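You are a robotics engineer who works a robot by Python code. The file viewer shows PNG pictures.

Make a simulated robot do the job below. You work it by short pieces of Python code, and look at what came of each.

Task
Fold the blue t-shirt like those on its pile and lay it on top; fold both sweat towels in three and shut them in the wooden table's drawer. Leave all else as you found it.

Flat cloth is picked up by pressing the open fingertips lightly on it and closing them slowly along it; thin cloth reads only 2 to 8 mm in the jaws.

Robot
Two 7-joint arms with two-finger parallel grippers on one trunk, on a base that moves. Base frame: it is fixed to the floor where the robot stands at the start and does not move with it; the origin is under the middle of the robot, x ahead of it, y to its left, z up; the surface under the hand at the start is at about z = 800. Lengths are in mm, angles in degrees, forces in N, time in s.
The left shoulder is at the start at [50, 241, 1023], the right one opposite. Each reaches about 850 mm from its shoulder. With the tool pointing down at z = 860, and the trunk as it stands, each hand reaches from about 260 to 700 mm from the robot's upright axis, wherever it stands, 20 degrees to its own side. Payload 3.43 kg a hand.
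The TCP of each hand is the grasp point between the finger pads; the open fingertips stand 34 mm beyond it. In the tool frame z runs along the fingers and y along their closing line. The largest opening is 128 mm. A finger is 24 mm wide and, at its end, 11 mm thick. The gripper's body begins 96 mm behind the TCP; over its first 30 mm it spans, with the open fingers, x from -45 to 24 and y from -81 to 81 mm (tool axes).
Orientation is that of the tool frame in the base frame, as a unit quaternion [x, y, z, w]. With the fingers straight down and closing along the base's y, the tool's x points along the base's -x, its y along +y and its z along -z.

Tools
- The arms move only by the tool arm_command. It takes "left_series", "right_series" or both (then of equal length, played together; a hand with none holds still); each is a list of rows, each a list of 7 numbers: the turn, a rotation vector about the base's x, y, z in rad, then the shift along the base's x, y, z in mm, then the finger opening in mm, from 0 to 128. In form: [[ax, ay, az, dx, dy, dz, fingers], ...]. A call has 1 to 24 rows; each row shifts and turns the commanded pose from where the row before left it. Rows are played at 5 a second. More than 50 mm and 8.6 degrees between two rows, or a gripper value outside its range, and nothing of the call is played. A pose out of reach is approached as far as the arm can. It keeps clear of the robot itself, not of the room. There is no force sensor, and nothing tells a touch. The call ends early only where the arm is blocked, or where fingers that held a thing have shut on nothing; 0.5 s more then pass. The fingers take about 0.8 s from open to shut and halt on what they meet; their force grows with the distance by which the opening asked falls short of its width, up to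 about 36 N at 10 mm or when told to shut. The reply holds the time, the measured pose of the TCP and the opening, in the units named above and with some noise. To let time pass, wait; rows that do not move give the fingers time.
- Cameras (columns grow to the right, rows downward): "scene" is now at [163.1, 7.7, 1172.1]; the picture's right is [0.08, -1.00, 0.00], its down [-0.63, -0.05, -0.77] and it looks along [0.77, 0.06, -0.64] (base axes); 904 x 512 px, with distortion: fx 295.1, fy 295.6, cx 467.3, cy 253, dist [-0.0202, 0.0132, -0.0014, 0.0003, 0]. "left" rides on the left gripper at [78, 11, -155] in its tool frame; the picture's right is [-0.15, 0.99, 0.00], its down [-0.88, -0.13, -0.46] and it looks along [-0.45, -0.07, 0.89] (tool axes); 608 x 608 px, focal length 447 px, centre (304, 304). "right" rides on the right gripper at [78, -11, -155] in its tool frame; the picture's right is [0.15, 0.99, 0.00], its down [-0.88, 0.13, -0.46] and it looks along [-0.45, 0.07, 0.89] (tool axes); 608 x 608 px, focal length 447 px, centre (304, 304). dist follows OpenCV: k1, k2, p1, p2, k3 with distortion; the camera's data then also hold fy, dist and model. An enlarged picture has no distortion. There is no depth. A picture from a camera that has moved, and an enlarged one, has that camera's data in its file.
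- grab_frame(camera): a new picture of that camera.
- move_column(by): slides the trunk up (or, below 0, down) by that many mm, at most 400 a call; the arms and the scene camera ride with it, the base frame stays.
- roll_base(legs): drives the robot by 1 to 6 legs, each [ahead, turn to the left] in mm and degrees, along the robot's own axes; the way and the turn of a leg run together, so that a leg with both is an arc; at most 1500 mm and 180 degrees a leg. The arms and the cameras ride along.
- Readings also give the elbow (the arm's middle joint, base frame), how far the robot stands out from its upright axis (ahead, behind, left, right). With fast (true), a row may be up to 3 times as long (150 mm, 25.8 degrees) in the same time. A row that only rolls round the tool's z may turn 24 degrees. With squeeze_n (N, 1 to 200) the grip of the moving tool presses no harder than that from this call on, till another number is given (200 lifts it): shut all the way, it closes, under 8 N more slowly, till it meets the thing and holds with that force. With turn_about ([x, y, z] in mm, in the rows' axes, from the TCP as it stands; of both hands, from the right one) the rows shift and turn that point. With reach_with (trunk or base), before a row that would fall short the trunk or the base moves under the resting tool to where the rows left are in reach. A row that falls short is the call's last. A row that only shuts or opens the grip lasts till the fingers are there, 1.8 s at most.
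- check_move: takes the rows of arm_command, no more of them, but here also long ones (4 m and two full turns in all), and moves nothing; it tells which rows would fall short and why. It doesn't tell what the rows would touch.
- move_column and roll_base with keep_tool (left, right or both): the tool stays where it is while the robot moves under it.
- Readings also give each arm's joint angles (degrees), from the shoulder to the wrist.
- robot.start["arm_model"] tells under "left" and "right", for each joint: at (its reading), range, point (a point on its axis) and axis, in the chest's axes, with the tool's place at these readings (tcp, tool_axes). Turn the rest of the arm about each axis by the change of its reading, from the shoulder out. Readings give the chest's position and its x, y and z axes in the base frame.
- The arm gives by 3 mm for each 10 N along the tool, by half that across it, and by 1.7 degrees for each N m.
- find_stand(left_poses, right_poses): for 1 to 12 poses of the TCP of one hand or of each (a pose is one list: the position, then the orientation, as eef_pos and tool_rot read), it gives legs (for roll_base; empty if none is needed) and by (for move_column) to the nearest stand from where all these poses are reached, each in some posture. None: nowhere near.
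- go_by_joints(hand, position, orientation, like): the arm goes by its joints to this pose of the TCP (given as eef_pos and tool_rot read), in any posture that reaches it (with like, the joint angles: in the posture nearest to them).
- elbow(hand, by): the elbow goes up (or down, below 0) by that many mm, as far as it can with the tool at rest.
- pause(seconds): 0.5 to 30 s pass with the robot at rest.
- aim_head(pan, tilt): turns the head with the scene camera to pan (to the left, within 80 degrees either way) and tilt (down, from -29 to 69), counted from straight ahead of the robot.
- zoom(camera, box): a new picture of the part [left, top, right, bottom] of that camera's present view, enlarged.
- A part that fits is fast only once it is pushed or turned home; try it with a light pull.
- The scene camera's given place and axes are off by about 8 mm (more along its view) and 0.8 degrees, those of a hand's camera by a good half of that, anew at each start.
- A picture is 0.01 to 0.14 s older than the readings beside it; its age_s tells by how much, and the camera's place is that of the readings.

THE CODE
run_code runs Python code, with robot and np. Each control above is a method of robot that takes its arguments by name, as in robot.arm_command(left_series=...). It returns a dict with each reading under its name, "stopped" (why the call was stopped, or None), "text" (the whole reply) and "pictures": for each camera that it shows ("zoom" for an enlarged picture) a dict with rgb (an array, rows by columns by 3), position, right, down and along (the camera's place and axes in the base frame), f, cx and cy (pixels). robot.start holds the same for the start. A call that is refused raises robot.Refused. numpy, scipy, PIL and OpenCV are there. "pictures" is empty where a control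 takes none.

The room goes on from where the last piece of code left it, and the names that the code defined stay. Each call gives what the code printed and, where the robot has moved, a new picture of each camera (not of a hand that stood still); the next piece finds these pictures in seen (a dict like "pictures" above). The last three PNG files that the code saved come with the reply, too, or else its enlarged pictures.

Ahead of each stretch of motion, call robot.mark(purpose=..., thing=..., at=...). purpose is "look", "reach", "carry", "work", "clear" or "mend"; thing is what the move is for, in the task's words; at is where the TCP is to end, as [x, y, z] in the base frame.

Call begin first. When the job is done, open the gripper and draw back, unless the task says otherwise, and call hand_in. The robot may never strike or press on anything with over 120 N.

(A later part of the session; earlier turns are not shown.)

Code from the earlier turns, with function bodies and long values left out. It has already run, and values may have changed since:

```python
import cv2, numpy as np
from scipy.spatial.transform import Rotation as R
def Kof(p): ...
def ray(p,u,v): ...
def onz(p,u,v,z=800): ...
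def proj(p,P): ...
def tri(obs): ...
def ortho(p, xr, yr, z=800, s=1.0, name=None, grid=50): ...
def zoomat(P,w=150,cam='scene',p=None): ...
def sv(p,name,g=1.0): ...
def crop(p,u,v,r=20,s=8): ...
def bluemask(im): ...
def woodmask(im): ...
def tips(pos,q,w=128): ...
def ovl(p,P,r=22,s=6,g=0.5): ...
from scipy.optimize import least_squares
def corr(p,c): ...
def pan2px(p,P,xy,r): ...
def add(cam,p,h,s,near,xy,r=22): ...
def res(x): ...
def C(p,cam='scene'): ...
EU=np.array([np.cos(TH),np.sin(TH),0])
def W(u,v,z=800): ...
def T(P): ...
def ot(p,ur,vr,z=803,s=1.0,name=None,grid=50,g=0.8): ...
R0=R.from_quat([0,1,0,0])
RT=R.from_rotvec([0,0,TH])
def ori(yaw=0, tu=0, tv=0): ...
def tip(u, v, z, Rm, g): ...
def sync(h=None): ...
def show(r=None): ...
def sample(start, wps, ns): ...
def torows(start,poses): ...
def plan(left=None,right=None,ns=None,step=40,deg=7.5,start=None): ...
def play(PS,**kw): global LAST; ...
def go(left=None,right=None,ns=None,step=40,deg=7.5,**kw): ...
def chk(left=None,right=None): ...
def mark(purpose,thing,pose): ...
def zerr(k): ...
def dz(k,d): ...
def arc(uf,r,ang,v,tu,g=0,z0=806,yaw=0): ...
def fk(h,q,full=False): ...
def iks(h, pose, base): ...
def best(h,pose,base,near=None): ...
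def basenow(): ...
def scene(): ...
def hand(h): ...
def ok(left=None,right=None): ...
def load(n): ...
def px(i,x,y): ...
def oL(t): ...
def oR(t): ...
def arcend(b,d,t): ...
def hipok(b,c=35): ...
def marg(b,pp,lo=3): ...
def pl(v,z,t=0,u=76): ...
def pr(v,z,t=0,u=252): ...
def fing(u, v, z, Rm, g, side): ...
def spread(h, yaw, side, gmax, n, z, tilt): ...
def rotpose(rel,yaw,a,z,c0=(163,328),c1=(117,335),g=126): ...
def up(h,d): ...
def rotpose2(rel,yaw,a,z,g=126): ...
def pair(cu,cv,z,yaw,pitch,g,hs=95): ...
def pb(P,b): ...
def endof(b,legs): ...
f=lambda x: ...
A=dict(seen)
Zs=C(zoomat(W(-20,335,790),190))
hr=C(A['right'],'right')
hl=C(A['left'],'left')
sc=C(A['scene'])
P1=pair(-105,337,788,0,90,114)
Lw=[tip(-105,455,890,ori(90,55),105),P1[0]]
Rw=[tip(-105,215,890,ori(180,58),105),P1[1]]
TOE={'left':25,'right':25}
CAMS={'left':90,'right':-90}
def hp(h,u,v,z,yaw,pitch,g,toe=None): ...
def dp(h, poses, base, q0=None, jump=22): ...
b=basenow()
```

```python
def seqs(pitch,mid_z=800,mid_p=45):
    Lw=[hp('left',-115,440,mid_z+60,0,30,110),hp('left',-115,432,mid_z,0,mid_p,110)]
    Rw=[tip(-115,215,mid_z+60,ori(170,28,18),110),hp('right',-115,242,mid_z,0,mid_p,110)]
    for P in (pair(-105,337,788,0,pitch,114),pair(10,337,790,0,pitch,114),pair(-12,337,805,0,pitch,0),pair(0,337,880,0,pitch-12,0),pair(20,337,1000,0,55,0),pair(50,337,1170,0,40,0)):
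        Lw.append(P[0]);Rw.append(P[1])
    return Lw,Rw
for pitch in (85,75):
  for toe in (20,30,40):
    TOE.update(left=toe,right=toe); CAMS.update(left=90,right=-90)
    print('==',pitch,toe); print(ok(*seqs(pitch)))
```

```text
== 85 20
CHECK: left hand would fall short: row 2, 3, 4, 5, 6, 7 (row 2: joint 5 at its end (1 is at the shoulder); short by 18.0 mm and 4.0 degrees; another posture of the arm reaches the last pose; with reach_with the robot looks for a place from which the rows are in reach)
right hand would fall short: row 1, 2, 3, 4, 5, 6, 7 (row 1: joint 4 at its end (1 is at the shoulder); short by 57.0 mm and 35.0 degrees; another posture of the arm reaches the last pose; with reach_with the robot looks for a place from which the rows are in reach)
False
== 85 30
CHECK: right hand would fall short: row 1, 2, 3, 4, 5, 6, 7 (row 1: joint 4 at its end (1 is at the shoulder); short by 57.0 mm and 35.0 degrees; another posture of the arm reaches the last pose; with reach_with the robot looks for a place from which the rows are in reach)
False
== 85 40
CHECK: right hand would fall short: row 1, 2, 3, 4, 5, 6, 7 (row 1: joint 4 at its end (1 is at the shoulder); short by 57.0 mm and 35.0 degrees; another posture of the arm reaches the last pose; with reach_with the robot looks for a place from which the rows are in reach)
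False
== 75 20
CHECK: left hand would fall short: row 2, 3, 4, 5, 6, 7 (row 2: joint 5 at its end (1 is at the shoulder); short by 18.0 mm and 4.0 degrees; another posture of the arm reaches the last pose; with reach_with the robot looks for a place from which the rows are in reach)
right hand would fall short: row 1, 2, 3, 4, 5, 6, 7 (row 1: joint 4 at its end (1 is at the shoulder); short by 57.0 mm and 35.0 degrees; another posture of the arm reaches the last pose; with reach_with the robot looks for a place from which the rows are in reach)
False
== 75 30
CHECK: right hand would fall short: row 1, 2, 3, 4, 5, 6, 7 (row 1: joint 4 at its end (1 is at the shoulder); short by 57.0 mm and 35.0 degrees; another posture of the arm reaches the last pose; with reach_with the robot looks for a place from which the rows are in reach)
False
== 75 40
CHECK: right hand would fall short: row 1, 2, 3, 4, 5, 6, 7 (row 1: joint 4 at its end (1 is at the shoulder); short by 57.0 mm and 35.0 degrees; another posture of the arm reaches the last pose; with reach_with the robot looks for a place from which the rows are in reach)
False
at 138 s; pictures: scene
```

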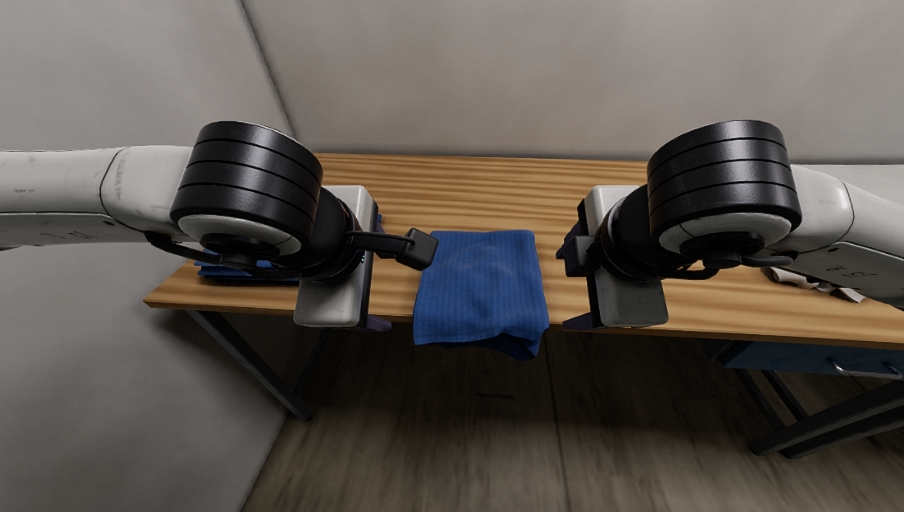

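```python
def seqs(pitch,mid_z=800,mid_p=45):
    Lw=[];Rw=[]
    for P in (pair(-100,337,870,0,28,110,105),pair(-112,337,mid_z,0,mid_p,110),pair(-105,337,788,0,pitch,114),pair(10,337,790,0,pitch,114),pair(-12,337,805,0,pitch,0),pair(10,337,880,0,pitch-12,0),pair(50,337,1000,0,55,0),pair(100,337,1170,0,38,0)):
        Lw.append(P[0]);Rw.append(P[1])
    return Lw,Rw
for pitch in (85,):
  for toe in (20,30,40):
    TOE.update(left=30,right=toe); CAMS.update(left=90,right=90)
    print('==',pitch,toe); print(ok(*seqs(pitch)))
```

```text
== 85 20
CHECK: right hand would fall short: row 2, 3, 4, 5, 6, 7 (row 2: joint 4, 7 at its end (1 is at the shoulder); short by 69.0 mm and 15.0 degrees; another posture of the arm reaches the last pose; with reach_with the robot looks for a place from which the rows are in reach)
False
== 85 30
True
== 85 40
True
at 138 s; pictures: scene
```

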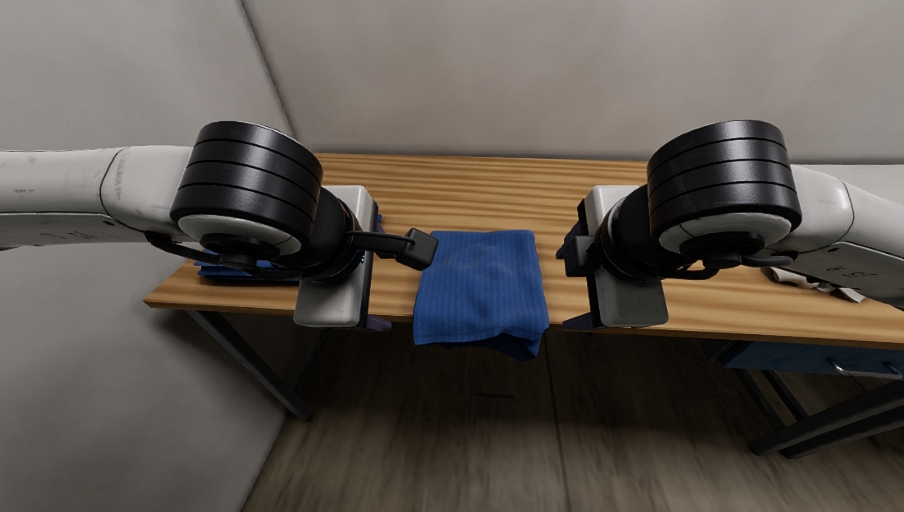

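```python
TOE.update(left=30,right=30)
def pm(P,b):
    a=best('left',P[0],b);c=best('right',P[1],b); return min(a[0],c[0],604-a[3],604-c[3]),a,c
drape=[(625,1165,20),(700,1120,15),(770,1070,10),(850,980,3),(905,872,-3)]
for zt in (1143,1220):
  for hd in (55,70,85):
    for bv in (350,420,490,560):
        b=(-215,bv,zt,hd); print(b,[pm(pair(193,v,z,90,p,0),b)[0] for v,z,p in drape], best('left',pair(193,905,872,90,-3,0)[0],b)[2])
```

```text
(-215, 350, 1143, 55) [16, 4, -99, -115, -179] [-325, 834, 1122]
(-215, 420, 1143, 55) [15, 17, 4, -99, -120] [-337, 906, 1124]
(-215, 490, 1143, 55) [11, 17, 18, -6, -99] [-331, 967, 1070]
(-215, 560, 1143, 55) [2, 13, 18, 21, -99] [-309, 1015, 1022]
(-215, 350, 1143, 70) [13, 17, 10, -99, -117] [-293, 760, 1123]
(-215, 420, 1143, 70) [4, 14, 18, -1, -99] [-328, 844, 1123]
(-215, 490, 1143, 70) [-9, 7, 16, 21, -5] [-337, 917, 1119]
(-215, 560, 1143, 70) [-99, -3, 9, 21, 26] [-330, 984, 1112]
(-215, 350, 1143, 85) [-8, 6, 9, -5, -99] None
(-215, 420, 1143, 85) [-99, -1, 9, 9, -99] [-290, 756, 1120]
(-215, 490, 1143, 85) [-99, -99, 1, 10, 9] [-329, 845, 1115]
(-215, 560, 1143, 85) [-99, -99, -99, 9, 10] [-338, 917, 1104]
(-215, 350, 1220, 55) [24, 22, -99, -112, -186] [-319, 827, 1158]
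(-215, 420, 1220, 55) [22, 25, 20, -99, -128] [-334, 898, 1149]
(-215, 490, 1220, 55) [13, 23, 26, -2, -99] [-335, 954, 1105]
(-215, 560, 1220, 55) [4, 14, 25, 27, -99] [-321, 1013, 1088]
(-215, 350, 1220, 70) [18, 24, 23, -99, -125] [-279, 746, 1156]
(-215, 420, 1220, 70) [9, 20, 25, 3, -99] [-323, 834, 1149]
(-215, 490, 1220, 70) [-99, 12, 21, 28, -99] [-335, 906, 1141]
(-215, 560, 1220, 70) [-99, -99, 13, 24, 28] [-333, 969, 1120]
(-215, 350, 1220, 85) [-99, 9, 10, -1, -99] None
(-215, 420, 1220, 85) [-99, -99, 10, 9, -99] [-272, 736, 1155]
(-215, 490, 1220, 85) [-99, -99, -99, 10, 7] [-324, 831, 1135]
(-215, 560, 1220, 85) [-99, -99, -99, -99, 10] [-337, 901, 1117]
at 138 s; pictures: none, as the robot has not moved
```

```python
Ps=[pair(-100,337,870,0,28,110,112),pair(-112,337,805,0,45,114,112),pair(-100,337,788,0,85,114,125)]
Lw=[p[0] for p in Ps];Rw=[p[1] for p in Ps]
if ok(Lw,Rw):
    mark('reach','blue t-shirt',pair(-12,337,805,0,85,0)[0]); go(Lw,Rw,ns=[4,4,7])
```

```text
left tip [-100.   462.5  787.6] err [ 0.   0.6 -0.4] rot err 0.3 w 113.9 j [-26, 36, -25, 114, -160, -11, -90] elb [-580.  739.  906.]
right tip [-100.3  211.9  787.7] err [-0.3 -0.1 -0.3] rot err 0.0 w 114.5 j [-36, 30, -17, 117, -156, -13, 82] elb [-573.  -70.  914.]
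t 142.7 base [-505.9  327.  1145.1] hdg 3.9 stands [430.0, 280.0, 490.0, 460.0] stopped None
at 143 s; pictures: scene, right, left
```

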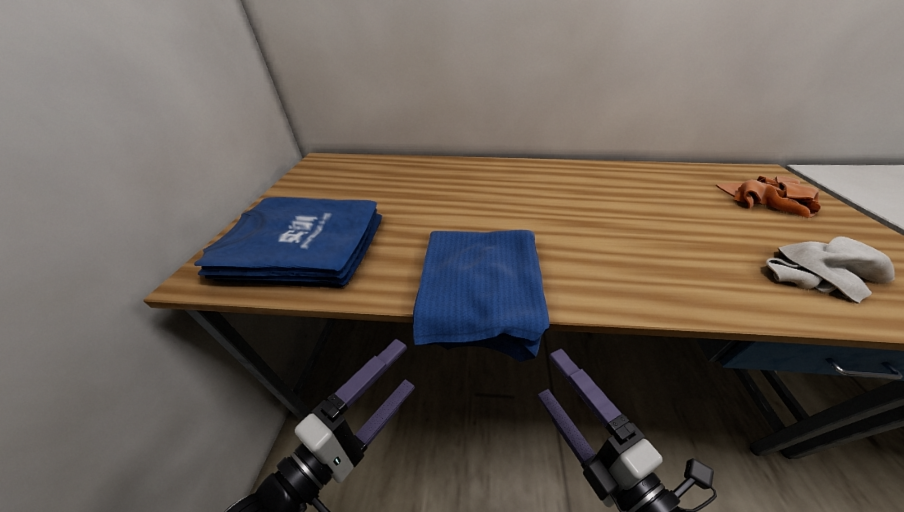

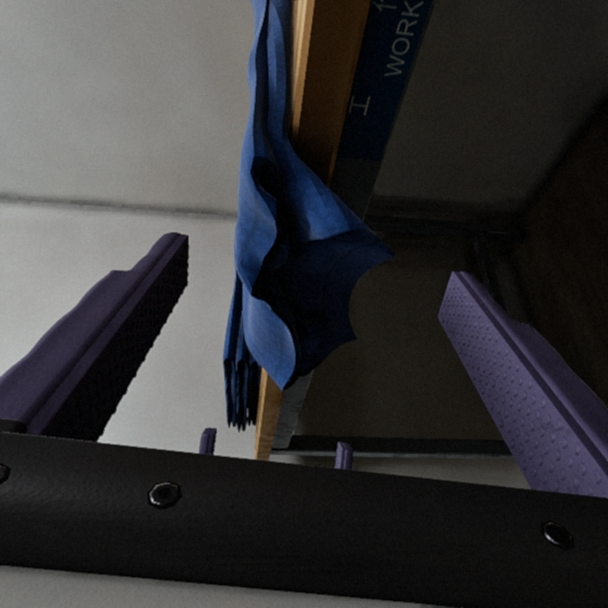

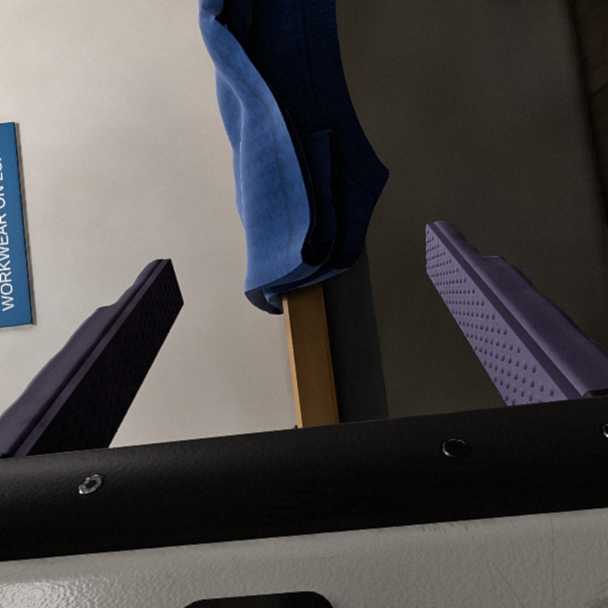

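```python
A=dict(seen); hr=C(A['right'],'right'); hl=C(A['left'],'left'); sc=C(A['scene'])
print(T(hr['position']),T(hl['position']))
for nm,o in (('left hem corner',[(sc,414,345),(hr,283,390),(hl,304,261)]),('collar tip L',[(Zs,298,341),(hr,355,337),(hl,388,173)]),('collar tip R',[(Zs,641,399),(hr,393,257)]),('shoulder R',[(Zs,716,376),(hr,358,226)]),('hem R',[(Zs,712,298),(hr,276,216)])):
    X,rr=tri(o); print(nm,T(X),rr)
def onu(p,u,v,uu):
    o,d=ray(p,u,v); t=(uu-T(o)[0])/(d@EU); return T(o+t*d)
for uu in (-6,10,25,40): print(uu,'L: top',onu(hl,288,330,uu),'under',onu(hl,328,330,uu),'rail',onu(hl,376,330,uu),' R: under',onu(hr,355,60,uu),'rail',onu(hr,413,60,uu))
sv(np.hstack([np.rot90(A['left']['rgb'],-1),np.rot90(A['right']['rgb'],-1)]),'a.png',0.5)
```

```text
[-218.2   56.3  815.7] [-301.6  491.4  789.7]
left hem corner [-58.2 456.  783.2] [1.3 1.  1.6]
collar tip L [-28.3 400.6 722.9] [1.7 1.6 1.5]
collar tip R [-55.2 251.9 737.2] [0.5 0.5]
shoulder R [-57.9 225.4 764.3] [0.5 0.5]
hem R [-48.9 232.3 806.8] [0.3 0.3]
-6 L: top [ -6.  491.1 796.8] under [ -6.  494.5 770.6] rail [ -6.  498.5 739.1]  R: under [ -6.  168.3 774.4] rail [ -6.  165.1 746.8]
10 L: top [ 10.  491.1 797.2] under [ 10.  494.7 769.6] rail [ 10.  498.9 736.3]  R: under [ 10.  176.7 771.2] rail [ 10.  173.3 741.7]
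25 L: top [ 25.  491.1 797.6] under [ 25.  494.8 768.6] rail [ 25.  499.2 733.7]  R: under [ 25.  184.6 768.3] rail [ 25.  181.  736.8]
40 L: top [ 40.  491.1 798. ] under [ 40.  495.  767.6] rail [ 40.  499.6 731.2]  R: under [ 40.  192.5 765.4] rail [ 40.  188.7 731.9]
at 143 s; pictures: a.png
```

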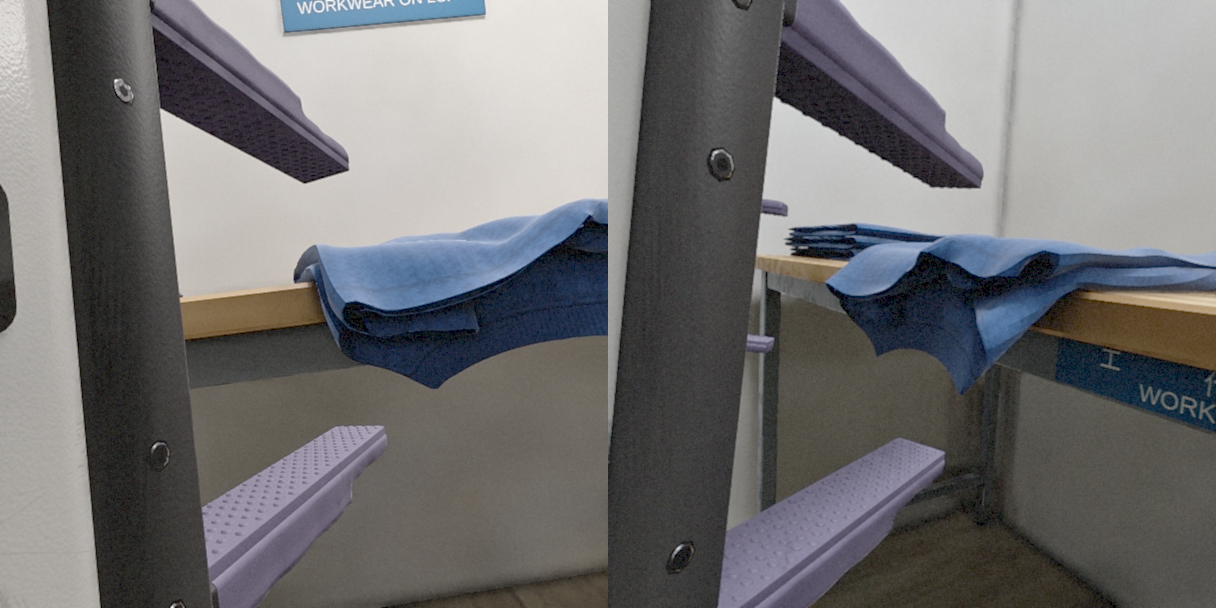

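```python
def sw(h,u,lo,hi): return hp(h,u,430 if h=='left' else 252,(lo+hi)/2,0,85,hi-lo)
Lw=[hp('left',-60,452,785,0,85,126),sw('left',7,724,850),sw('left',5,744,852),sw('left',-14,760,850),sw('left',-25,780,840),sw('left',-19,796,826)]
Rw=[hp('right',-65,228,790,0,85,126),sw('right',-5,728,854),sw('right',-6,746,854),sw('right',-15,762,852),sw('right',-19,780,840),sw('right',-17,796,826)]
lift=[pair(-17,341,805,0,85,0,89),pair(5,341,880,0,73,0,89),pair(50,341,1000,0,55,0,89),pair(100,341,1170,0,38,0,89)]
if ok(Lw+[p[0] for p in lift],Rw+[p[1] for p in lift]):
    mark('reach','blue t-shirt',lift[0][0]); go(Lw,Rw,ns=[2,3,2,2,2,2])
```

```text
left tip [-18.9 430.1 811. ] err [0.  0.1 0. ] rot err 0.1 w 29.7 j [-10, 28, -28, 110, -131, 1, -117] elb [-515.  706.  868.]
right tip [-16.8 252.1 810.8] err [ 0.2  0.1 -0.3] rot err 0.1 w 30.4 j [-20, 22, -19, 114, -139, 2, 64] elb [-512.  -26.  865.]
t 145.9 base [-506.   327.1 1144.2] hdg 3.9 stands [500.0, 280.0, 450.0, 420.0] stopped None
at 146 s; pictures: scene, right, left
```

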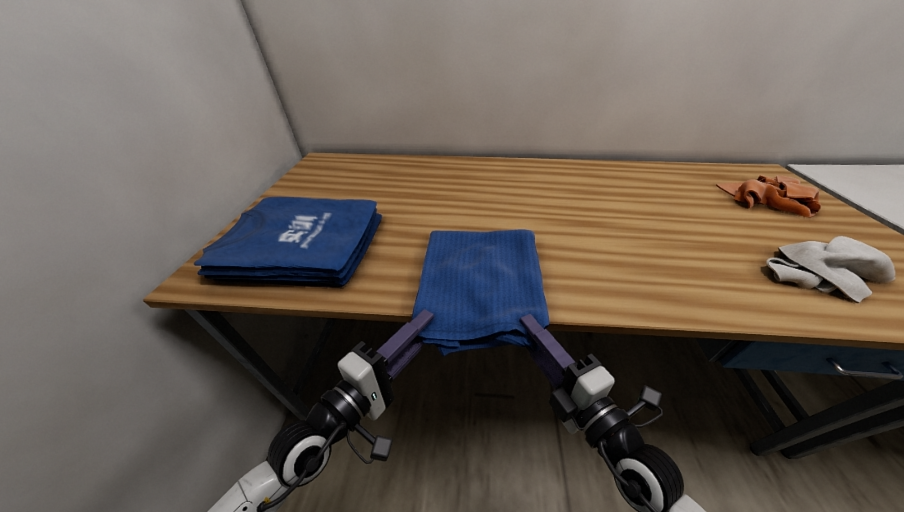

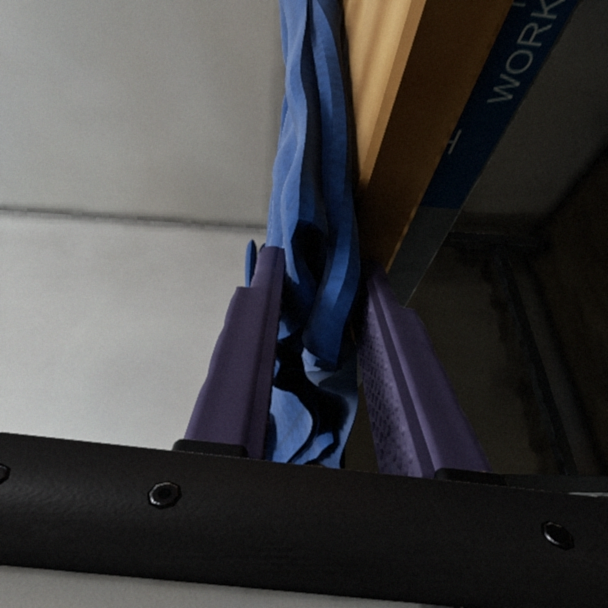

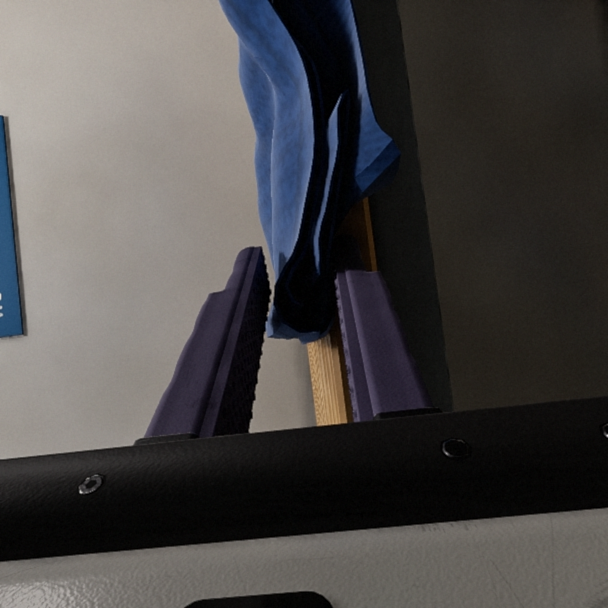

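```python
Zl=robot.zoom(camera='left',box=[210,130,440,360])['pictures']['zoom']; Zr=robot.zoom(camera='right',box=[200,200,440,440])['pictures']['zoom']
sv(np.hstack([np.rot90(Zl['rgb'],-1),np.rot90(Zr['rgb'],-1)]),'a.png',0.45); sv(zoomat(W(-30,340,805),190),'b.png',0.6)
```

```text
at 146 s; pictures: a.png, b.png
```

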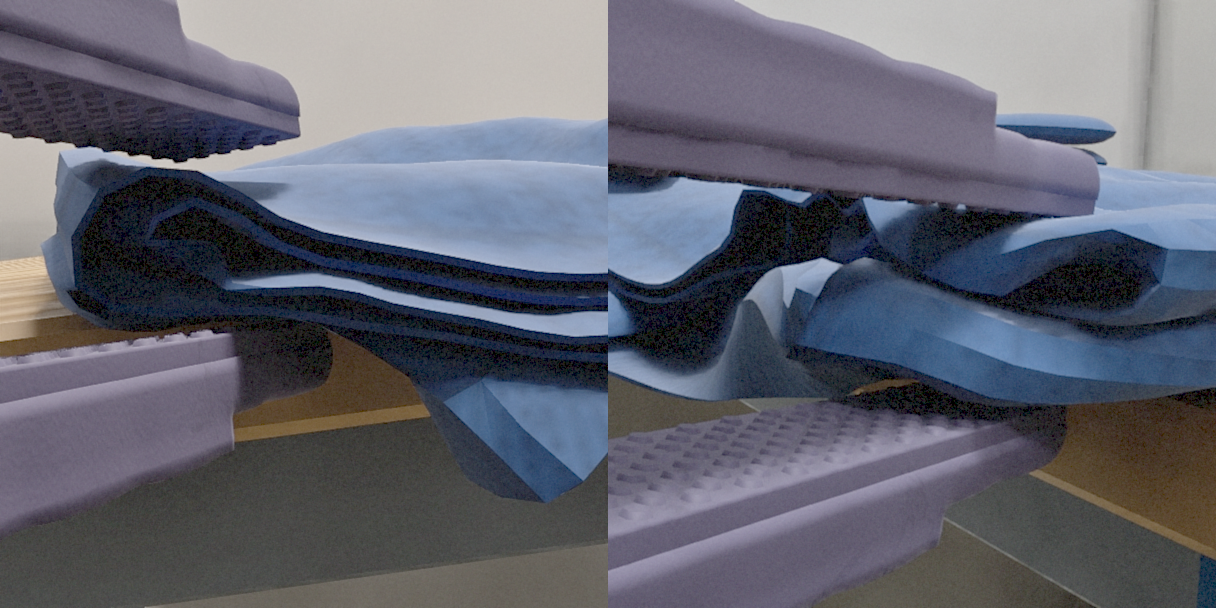

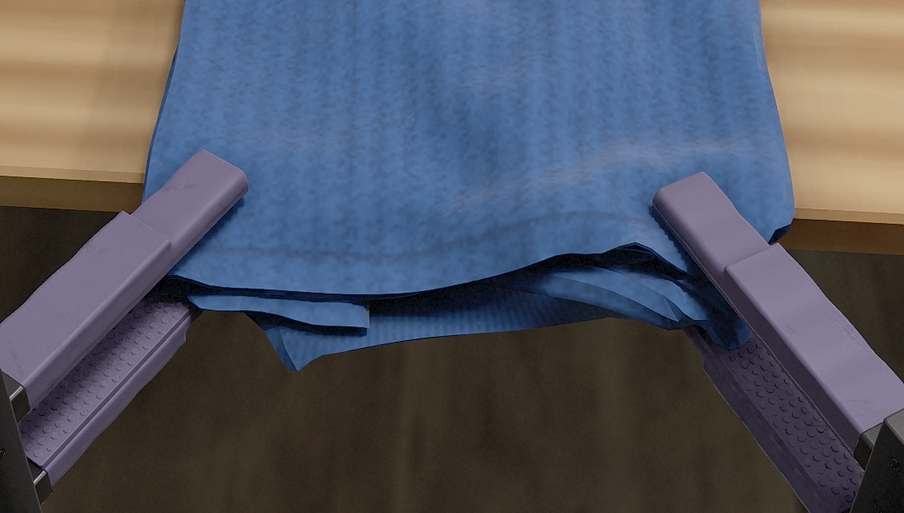

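```python
Lw=[hp('left',-18,429,833,0,85,34),hp('left',-4,422,834,0,85,32),hp('left',-4,422,824,0,85,0)]
Rw=[hp('right',-17,252,833,0,85,34),hp('right',-9,252,834,0,85,32),hp('right',-9,252,824,0,85,0)]
Lw.append(Lw[-1]);Rw.append(Rw[-1])
if ok(Lw,Rw):
    mark('reach','blue t-shirt',Lw[-1]); go(Lw,Rw,ns=[2,2,3,1])
    Zl=robot.zoom(camera='left',box=[190,130,420,360])['pictures']['zoom']; Zr=robot.zoom(camera='right',box=[200,200,440,440])['pictures']['zoom']
    sv(np.hstack([np.rot90(Zl['rgb'],-1),np.rot90(Zr['rgb'],-1)]),'a.png',0.45)
```

```text
left tip [ -4.3 422.5 823.6] err [-0.3  0.4 -0.4] rot err 0.1 w 7.6 j [-9, 24, -26, 110, -132, 6, -118] elb [-507.  688.  859.]
right tip [ -9.1 252.6 823.7] err [-0.   0.6 -0.3] rot err 0.2 w 8.6 j [-19, 20, -17, 115, -138, 6, 63] elb [-510.  -17.  861.]
t 148.2 base [-506.   327.1 1144.2] hdg 3.9 stands [520.0, 280.0, 430.0, 410.0] stopped None
at 148 s; pictures: scene, right, left, a.png
```

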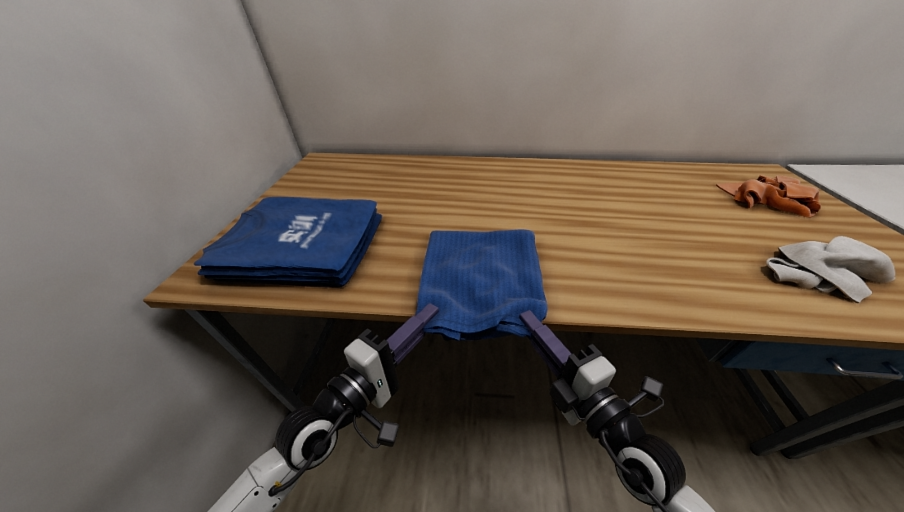

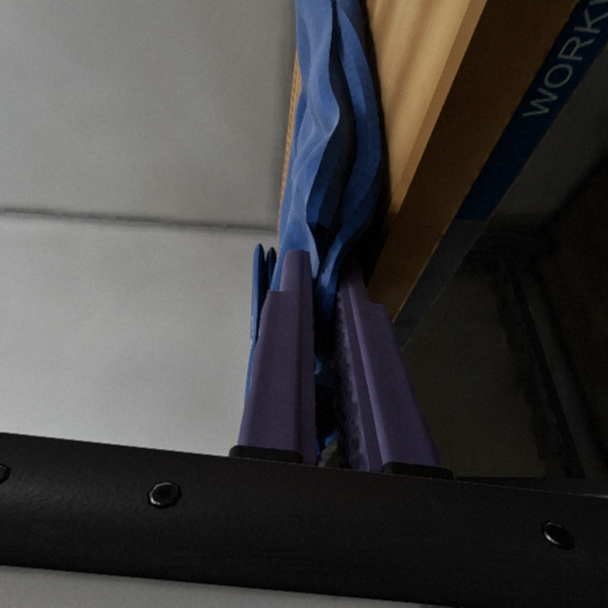

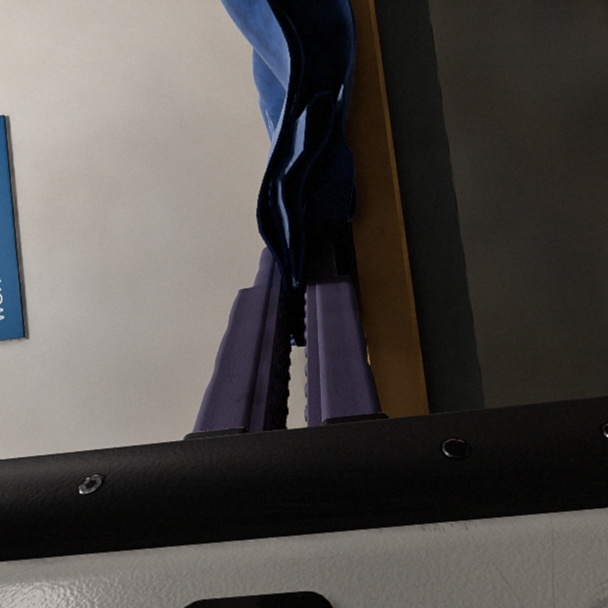

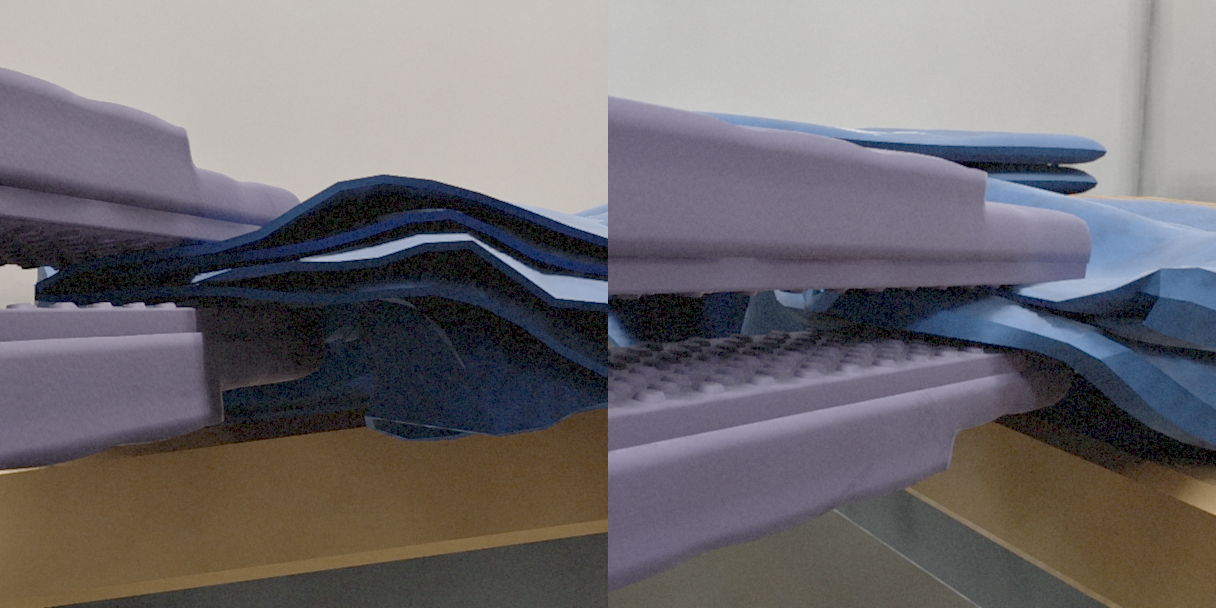

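```python
HS=86
P=pair(12,337,895,0,70,0,HS)
if ok([P[0]],[P[1]]):
    mark('carry','blue t-shirt',pair(193,905,872,90,0,0)[0]); go([P[0]],[P[1]],ns=[4])
    Zl=robot.zoom(camera='left',box=[190,100,490,400])['pictures']['zoom']; Zr=robot.zoom(camera='right',box=[200,150,500,450])['pictures']['zoom']
    sv(np.hstack([np.rot90(Zl['rgb'],-1),np.rot90(Zr['rgb'],-1)]),'a.png',0.45); sv(zoomat(W(0,340,880),220),'b.png',0.5)
```

```text
left tip [ 12.  423.7 894.8] err [-0.   0.8 -0.3] rot err 0.3 w 7.6 j [-2, 9, -11, 126, -147, 51, -101] elb [-469.  615.  837.]
right tip [ 11.6 251.1 895.3] err [-0.4  0.1  0.4] rot err 0.3 w 8.6 j [-9, 5, -5, 131, -152, 52, 79] elb [-469.   63.  836.]
t 149.6 base [-506.   327.1 1144.3] hdg 3.9 stands [540.0, 280.0, 340.0, 320.0] stopped None
at 150 s; pictures: scene, right, left, a.png, b.png
```

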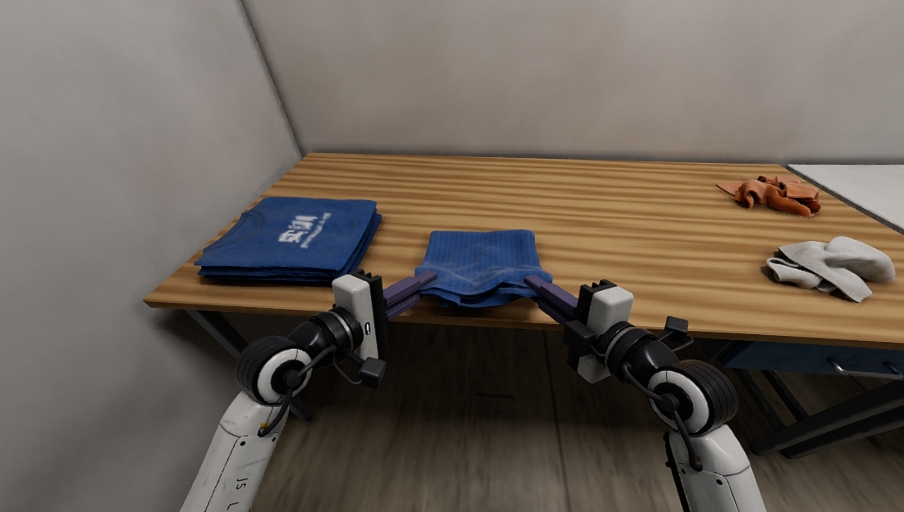

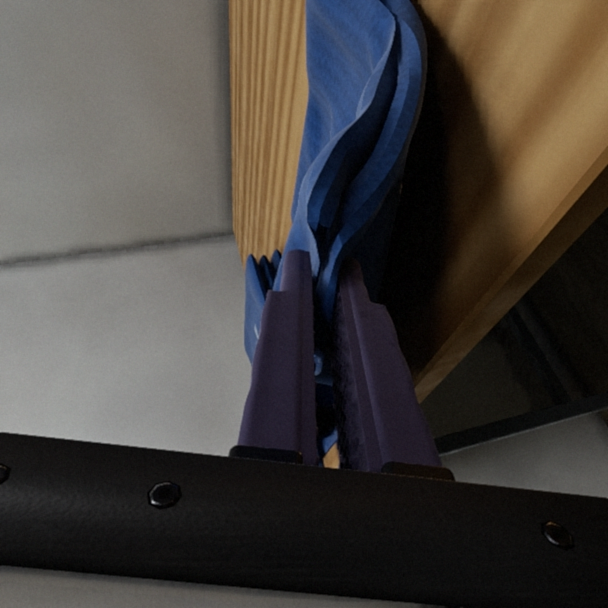

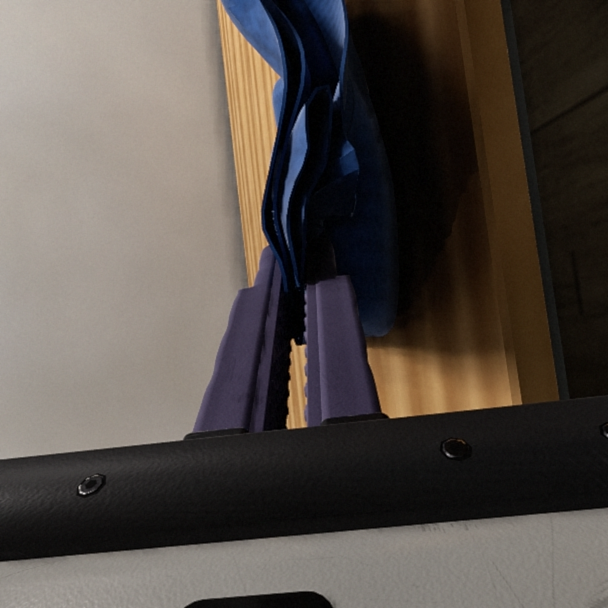

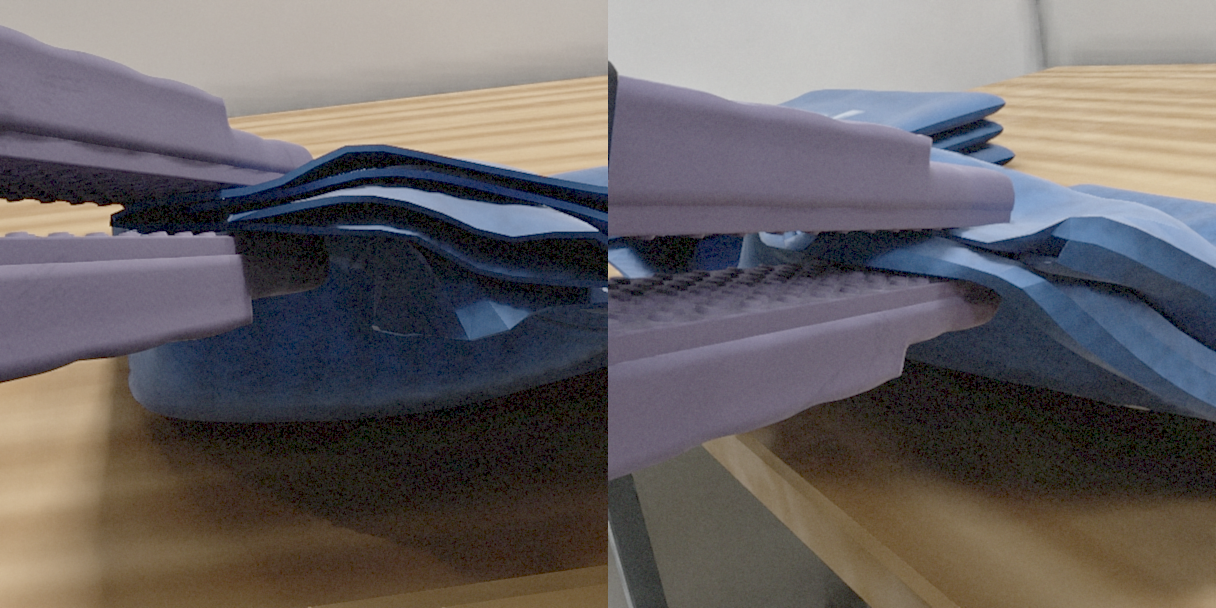

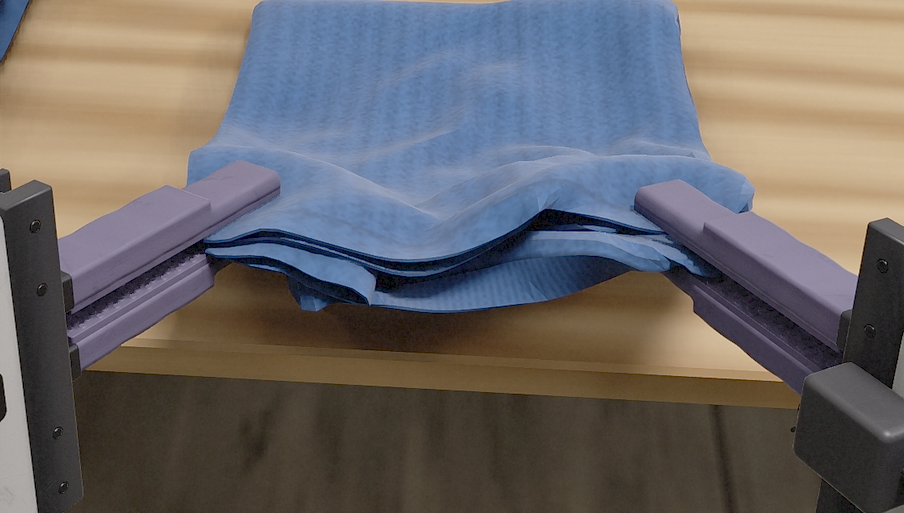

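```python
HS=91
Ps=[pair(60,337,990,0,55,0,89),pair(100,337,1085,0,42,0,HS),pair(110,337,1175,0,33,0,HS)]
Lw=[p[0] for p in Ps];Rw=[p[1] for p in Ps]
if ok(Lw,Rw):
    go(Lw,Rw,ns=[4,4,4])
    sv(zoomat(W(110,340,1020),330),'b.png',0.6)
```

```text
left tip [ 109.6  428.1 1174.5] err [-0.3  0.1 -0.5] rot err 0.2 w 7.6 j [84, 14, -27, 75, -116, 102, -59] elb [-174.  656. 1132.]
right tip [ 109.4  246.7 1174.2] err [-0.7  0.7 -0.9] rot err 0.2 w 8.6 j [82, 24, -28, 85, -113, 103, 129] elb [-145.   -6. 1124.]
t 152.8 base [-505.8  327.  1145.2] hdg 3.9 stands [640.0, 280.0, 370.0, 430.0] stopped None
at 153 s; pictures: scene, right, left, b.png
```

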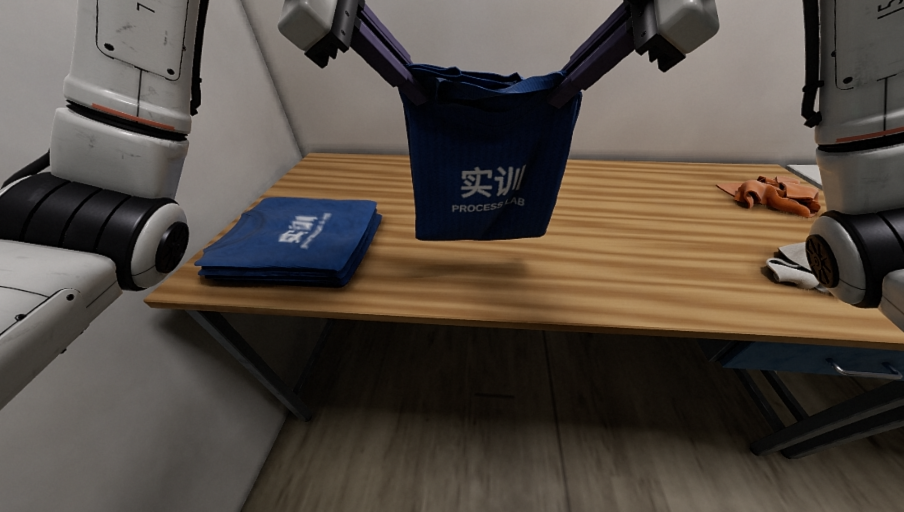

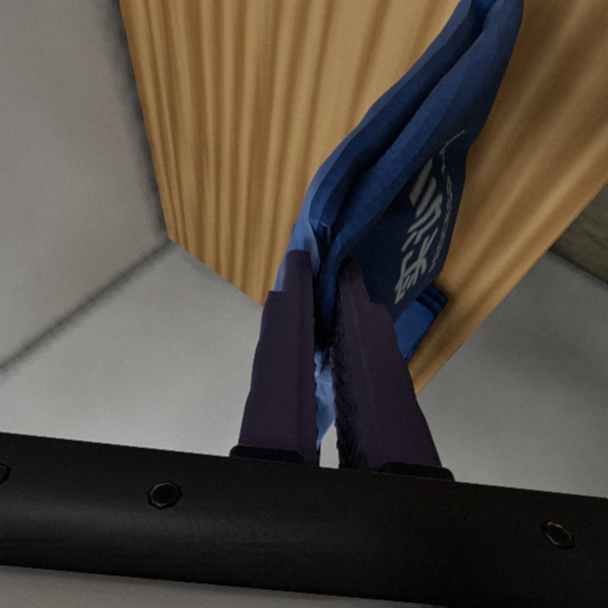

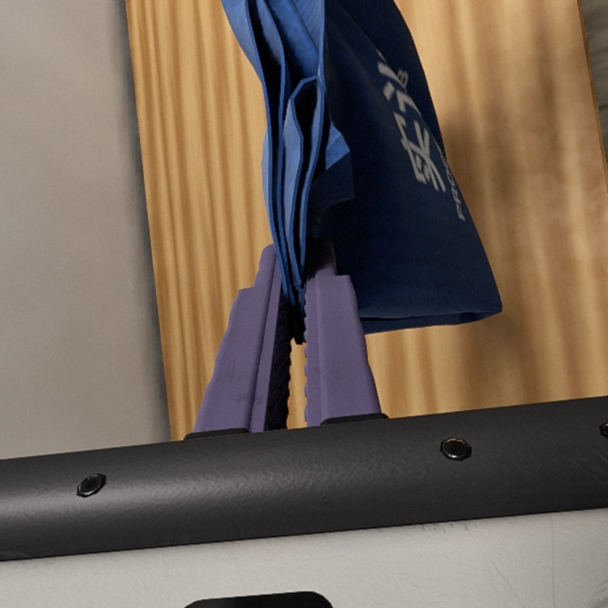

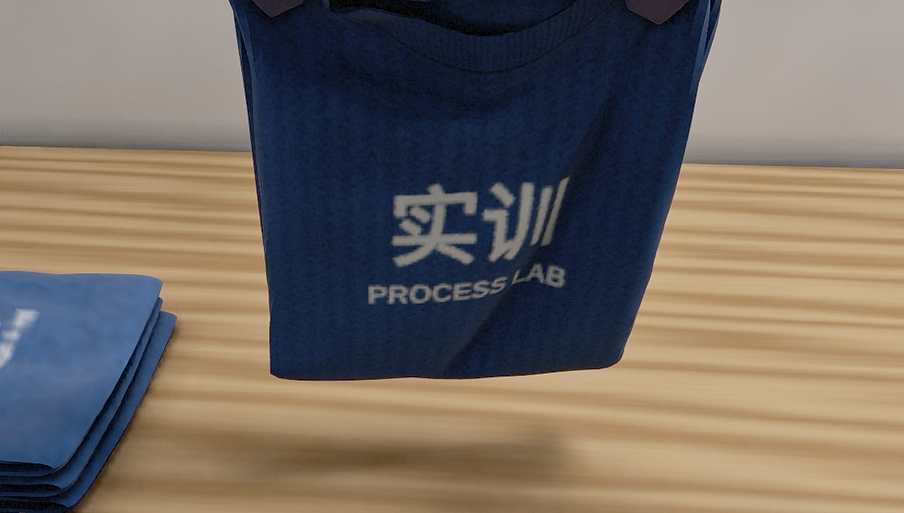

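```python
A=dict(seen); sc=C(A['scene']); hl=C(A['left'],'left'); hr=C(A['right'],'right')
X,rr=tri([(sc,416,239),(hl,501,312)]); print('bottom left',T(X),rr)
for uu in (120,140,160): print(onu(sc,546,236,uu))
Zp=C(zoomat(W(190,790,850),220)); sv(Zp,'a.png',0.7)
ot(Zp,(0,400),(560,1020),848,2,'b.png')
```

```text
bottom left [ 85.9 465.1 924.9] [0.2 0.2]
[120.  210.1 918.1]
[140.  204.8 902.4]
[160.  199.5 886.7]
at 154 s; pictures: a.png, b.png
```

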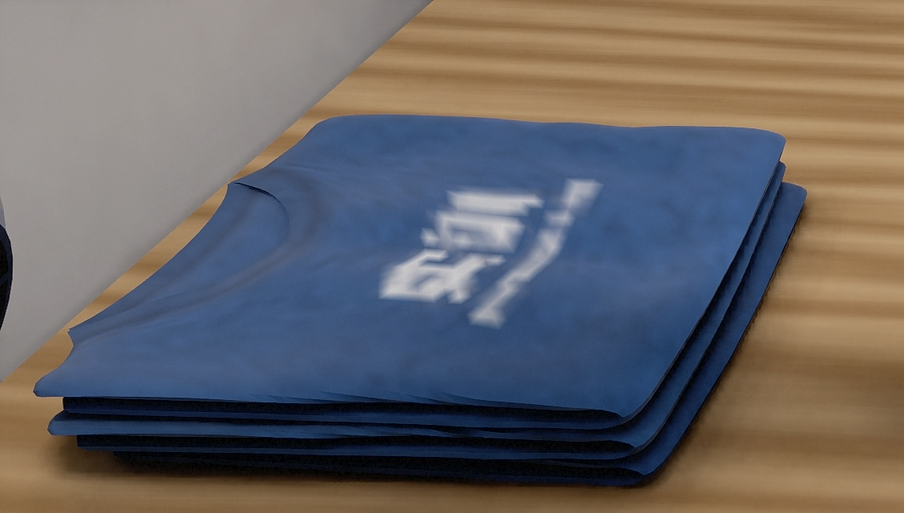

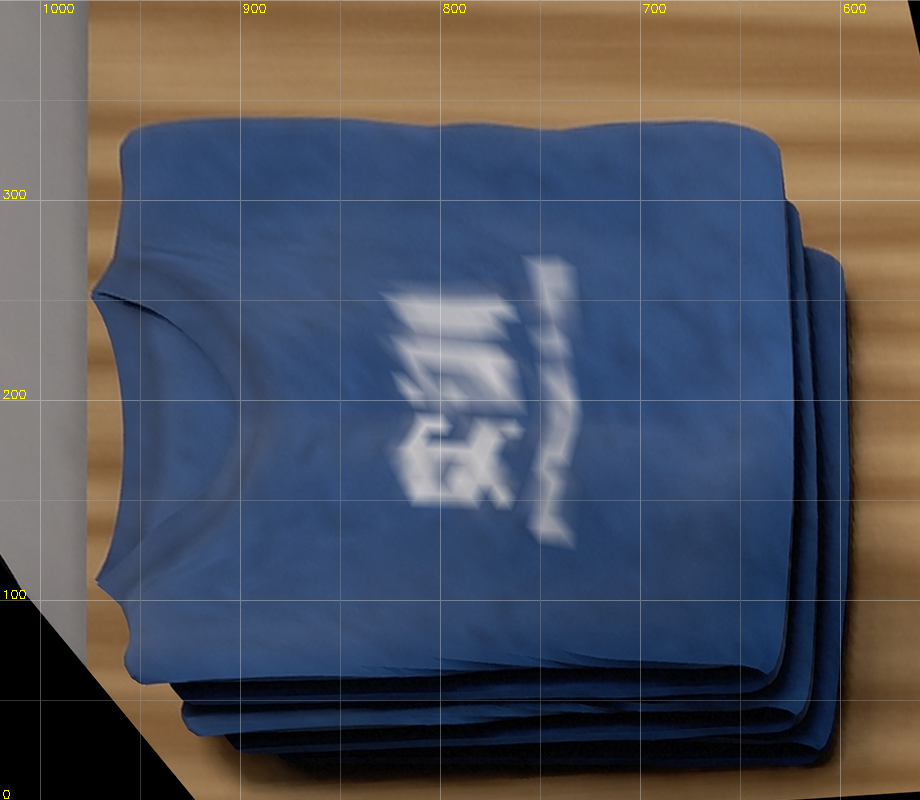

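```python
drape=[(628,1135,12),(665,1098,10),(730,1075,8),(800,1020,3),(860,945,0),(898,872,-3)]
for zt in (1143,1215):
  for hd,bu in ((70,-250),(76,-240)):
    for bv in (370,410,450):
        b=(bu,bv,zt,hd); b2=arcend(b,535-bv+5,0)
        print(b,[pm(pair(198,v,z,90,p,0,HS),b)[0] for v,z,p in drape[:4]],np.round(b2),hipok(b2,25),[pm(pair(198,v,z,90,p,0,HS),b2)[0] for v,z,p in drape[2:]], best('left',pair(198,898,872,90,-3,0,HS)[0],b2)[2])
```

```text
(-250, 370, 1143, 70) [7, 11, 10, -99] [-192.  530. 1143.   70.] False [8, 18, 25, 27] [-325, 958, 1107]
(-250, 410, 1143, 70) [4, 9, 12, -3] [-206.  532. 1143.   70.] False [7, 17, 23, 26] [-325, 958, 1115]
(-250, 450, 1143, 70) [0, 6, 11, 13] [-219.  535. 1143.   70.] True [6, 16, 22, 24] [-325, 955, 1111]
(-240, 370, 1143, 76) [3, 8, 12, -4] [-199.  535. 1143.   76.] False [1, 12, 22, 23] [-327, 937, 1115]
(-240, 410, 1143, 76) [-3, 5, 11, 13] [-209.  536. 1143.   76.] True [1, 12, 20, 21] [-328, 935, 1112]
(-240, 450, 1143, 76) [-12, -3, 9, 14] [-218.  537. 1143.   76.] True [-1, 11, 18, 19] [-328, 932, 1110]
(-250, 370, 1215, 70) [12, 15, 19, -99] [-192.  530. 1215.   70.] False [14, 24, 30, 31] [-326, 947, 1124]
(-250, 410, 1215, 70) [9, 12, 17, 6] [-206.  532. 1215.   70.] False [12, 22, 28, 28] [-326, 944, 1122]
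(-250, 450, 1215, 70) [3, 8, 14, 20] [-219.  535. 1215.   70.] True [11, 20, 25, 20] [-326, 944, 1129]
(-240, 370, 1215, 76) [7, 11, 14, 5] [-199.  535. 1215.   76.] False [-99, 17, 22, 23] [-328, 923, 1123]
(-240, 410, 1215, 76) [5, 8, 12, 15] [-209.  536. 1215.   76.] True [-99, 15, 20, 21] [-328, 921, 1121]
(-240, 450, 1215, 76) [-99, 5, 10, 14] [-218.  537. 1215.   76.] True [-99, 14, 18, 19] [-328, 920, 1128]
at 154 s; pictures: none, as the robot has not moved
```

```python
mark('carry','blue t-shirt',pair(198,898,872,90,0,0,HS)[0])
LAST=robot.move_column(by=68,keep_tool='both'); sync(); show()
b=basenow(); B=(-260,400,b[2],69)
def rel(c,Bfrom,Bto):
    d=np.array(c[:2])-Bfrom[:2]; t=np.radians(Bto[3]-Bfrom[3]); return np.array(Bto[:2])+np.array([[np.cos(t),-np.sin(t)],[np.sin(t),np.cos(t)]])@d
c=rel((198,590),B,b); y=90+b[3]-B[3]
Ps=[pair(10,190,1165,y*0.5,24,0,HS),pair(c[0],c[1],1150,y,15,0,HS)]
Lw=[p[0] for p in Ps];Rw=[p[1] for p in Ps]
f=lambda x: np.array(endof(b,[[x[0],x[1]],[80,B[3]-b[3]-x[1]]]))[:2]-B[:2]
s=least_squares(f,[200,10]); legs=[[float(s.x[0]),float(s.x[1])],[80,float(B[3]-b[3]-s.x[1])]]; print(c,y,legs,np.round(endof(b,legs)))
if ok(Lw,Rw): go(Lw,Rw,ns=[7,8])
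```

```text
left tip [ 110.4  428.2 1174. ] err [0. 0. 0.] rot err 0.0 w 7.6 j [74, 16, -28, 83, -118, 98, -59] elb [-185.  669. 1145.]
right tip [ 110.3  246.5 1174.3] err [0. 0. 0.] rot err 0.0 w 8.6 j [72, 27, -29, 92, -114, 98, 129] elb [-158.  -22. 1141.]
t 155.5 base [-505.9  327.1 1210. ] hdg 3.9 stands [640.0, 280.0, 390.0, 440.0] stopped None
[-141.    -8.6] 24.859940934746675 [[188.74213521932995, 6.788779205224315], [80, 58.35127986002901]] [-260.  400. 1210.   69.]
CHECK: left hand would fall short: row 2 (row 2: the arm would meet the robot's body; short by 39.0 mm and 2.0 degrees; no clear posture reaches the last pose from here; it does with the tool turned by [-14.0, -5.0, -4.0] degrees about the base axes; with reach_with the robot looks for a place from which the rows are in reach)
at 156 s; pictures: scene
```

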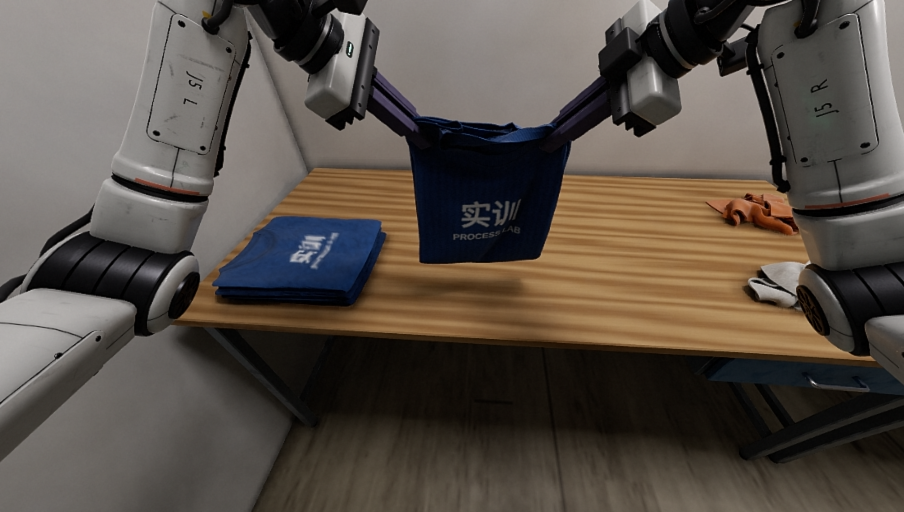

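```python
def relpair(cu,cv,z,p,B):
    c=rel((cu,cv),B,b); return pair(c[0],c[1],z,90+b[3]-B[3],p,0,HS)
for B in ((-260,400,1210,69),(-270,370,1210,69),(-280,340,1210,69),(-280,380,1210,62),(-290,340,1210,62)):
    y=90+b[3]-B[3]
    Ps=[pair(10,190,1165,y*0.5,24,0,HS),relpair(198,620,1150,12,B),relpair(198,640,1105,10,B),relpair(198,720,1075,8,B),relpair(198,780,1035,8,B)]
    print(B,ok([p[0] for p in Ps],[p[1] for p in Ps]))
```

```text
CHECK: left hand would fall short: row 2 (row 2: the arm would meet the robot's body; short by 16.0 mm and 1.0 degrees; another posture of the arm reaches the last pose; with reach_with the robot looks for a place from which the rows are in reach)
(-260, 400, 1210, 69) False
CHECK: right hand would fall short: row 5 (row 5: joint 4 at its end (1 is at the shoulder); short by 8.0 mm and 0.0 degrees; no clear posture reaches the last pose from here; it does with the base 100.0 mm ahead and 0.0 to the left; it does with the tool turned by [-6.0, -12.0, -7.0] degrees about the base axes; with reach_with the robot looks for a place from which the rows are in reach)
(-270, 370, 1210, 69) False
CHECK: right hand would fall short: row 5 (row 5: joint 6 at its end (1 is at the shoulder); short by 65.0 mm and 0.0 degrees; no clear posture reaches the last pose from here; it does with the base 100.0 mm ahead and 0.0 to the left; it does with the tool turned by [10.0, -24.0, -15.0] degrees about the base axes; with reach_with the robot looks for a place from which the rows are in reach)
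(-280, 340, 1210, 69) False
CHECK: right hand would fall short: row 5 (row 5: joint 6 at its end (1 is at the shoulder); short by 61.0 mm and 0.0 degrees; no clear posture reaches the last pose from here; it does with the base 100.0 mm ahead and 0.0 to the left; it does with the tool turned by [13.0, -23.0, -15.0] degrees about the base axes; with reach_with the robot looks for a place from which the rows are in reach)
(-280, 380, 1210, 62) False
CHECK: right hand would fall short: row 4, 5 (row 4: joint 6 at its end (1 is at the shoulder); short by 49.0 mm and 1.0 degrees; no clear posture reaches the last pose from here; it does with the base 200.0 mm ahead and 0.0 to the left; it does with the tool turned by [-10.0, -25.0, -13.0] degrees about the base axes; with reach_with the robot looks for a place from which the rows are in reach)
(-290, 340, 1210, 62) False
at 156 s; pictures: scene
```

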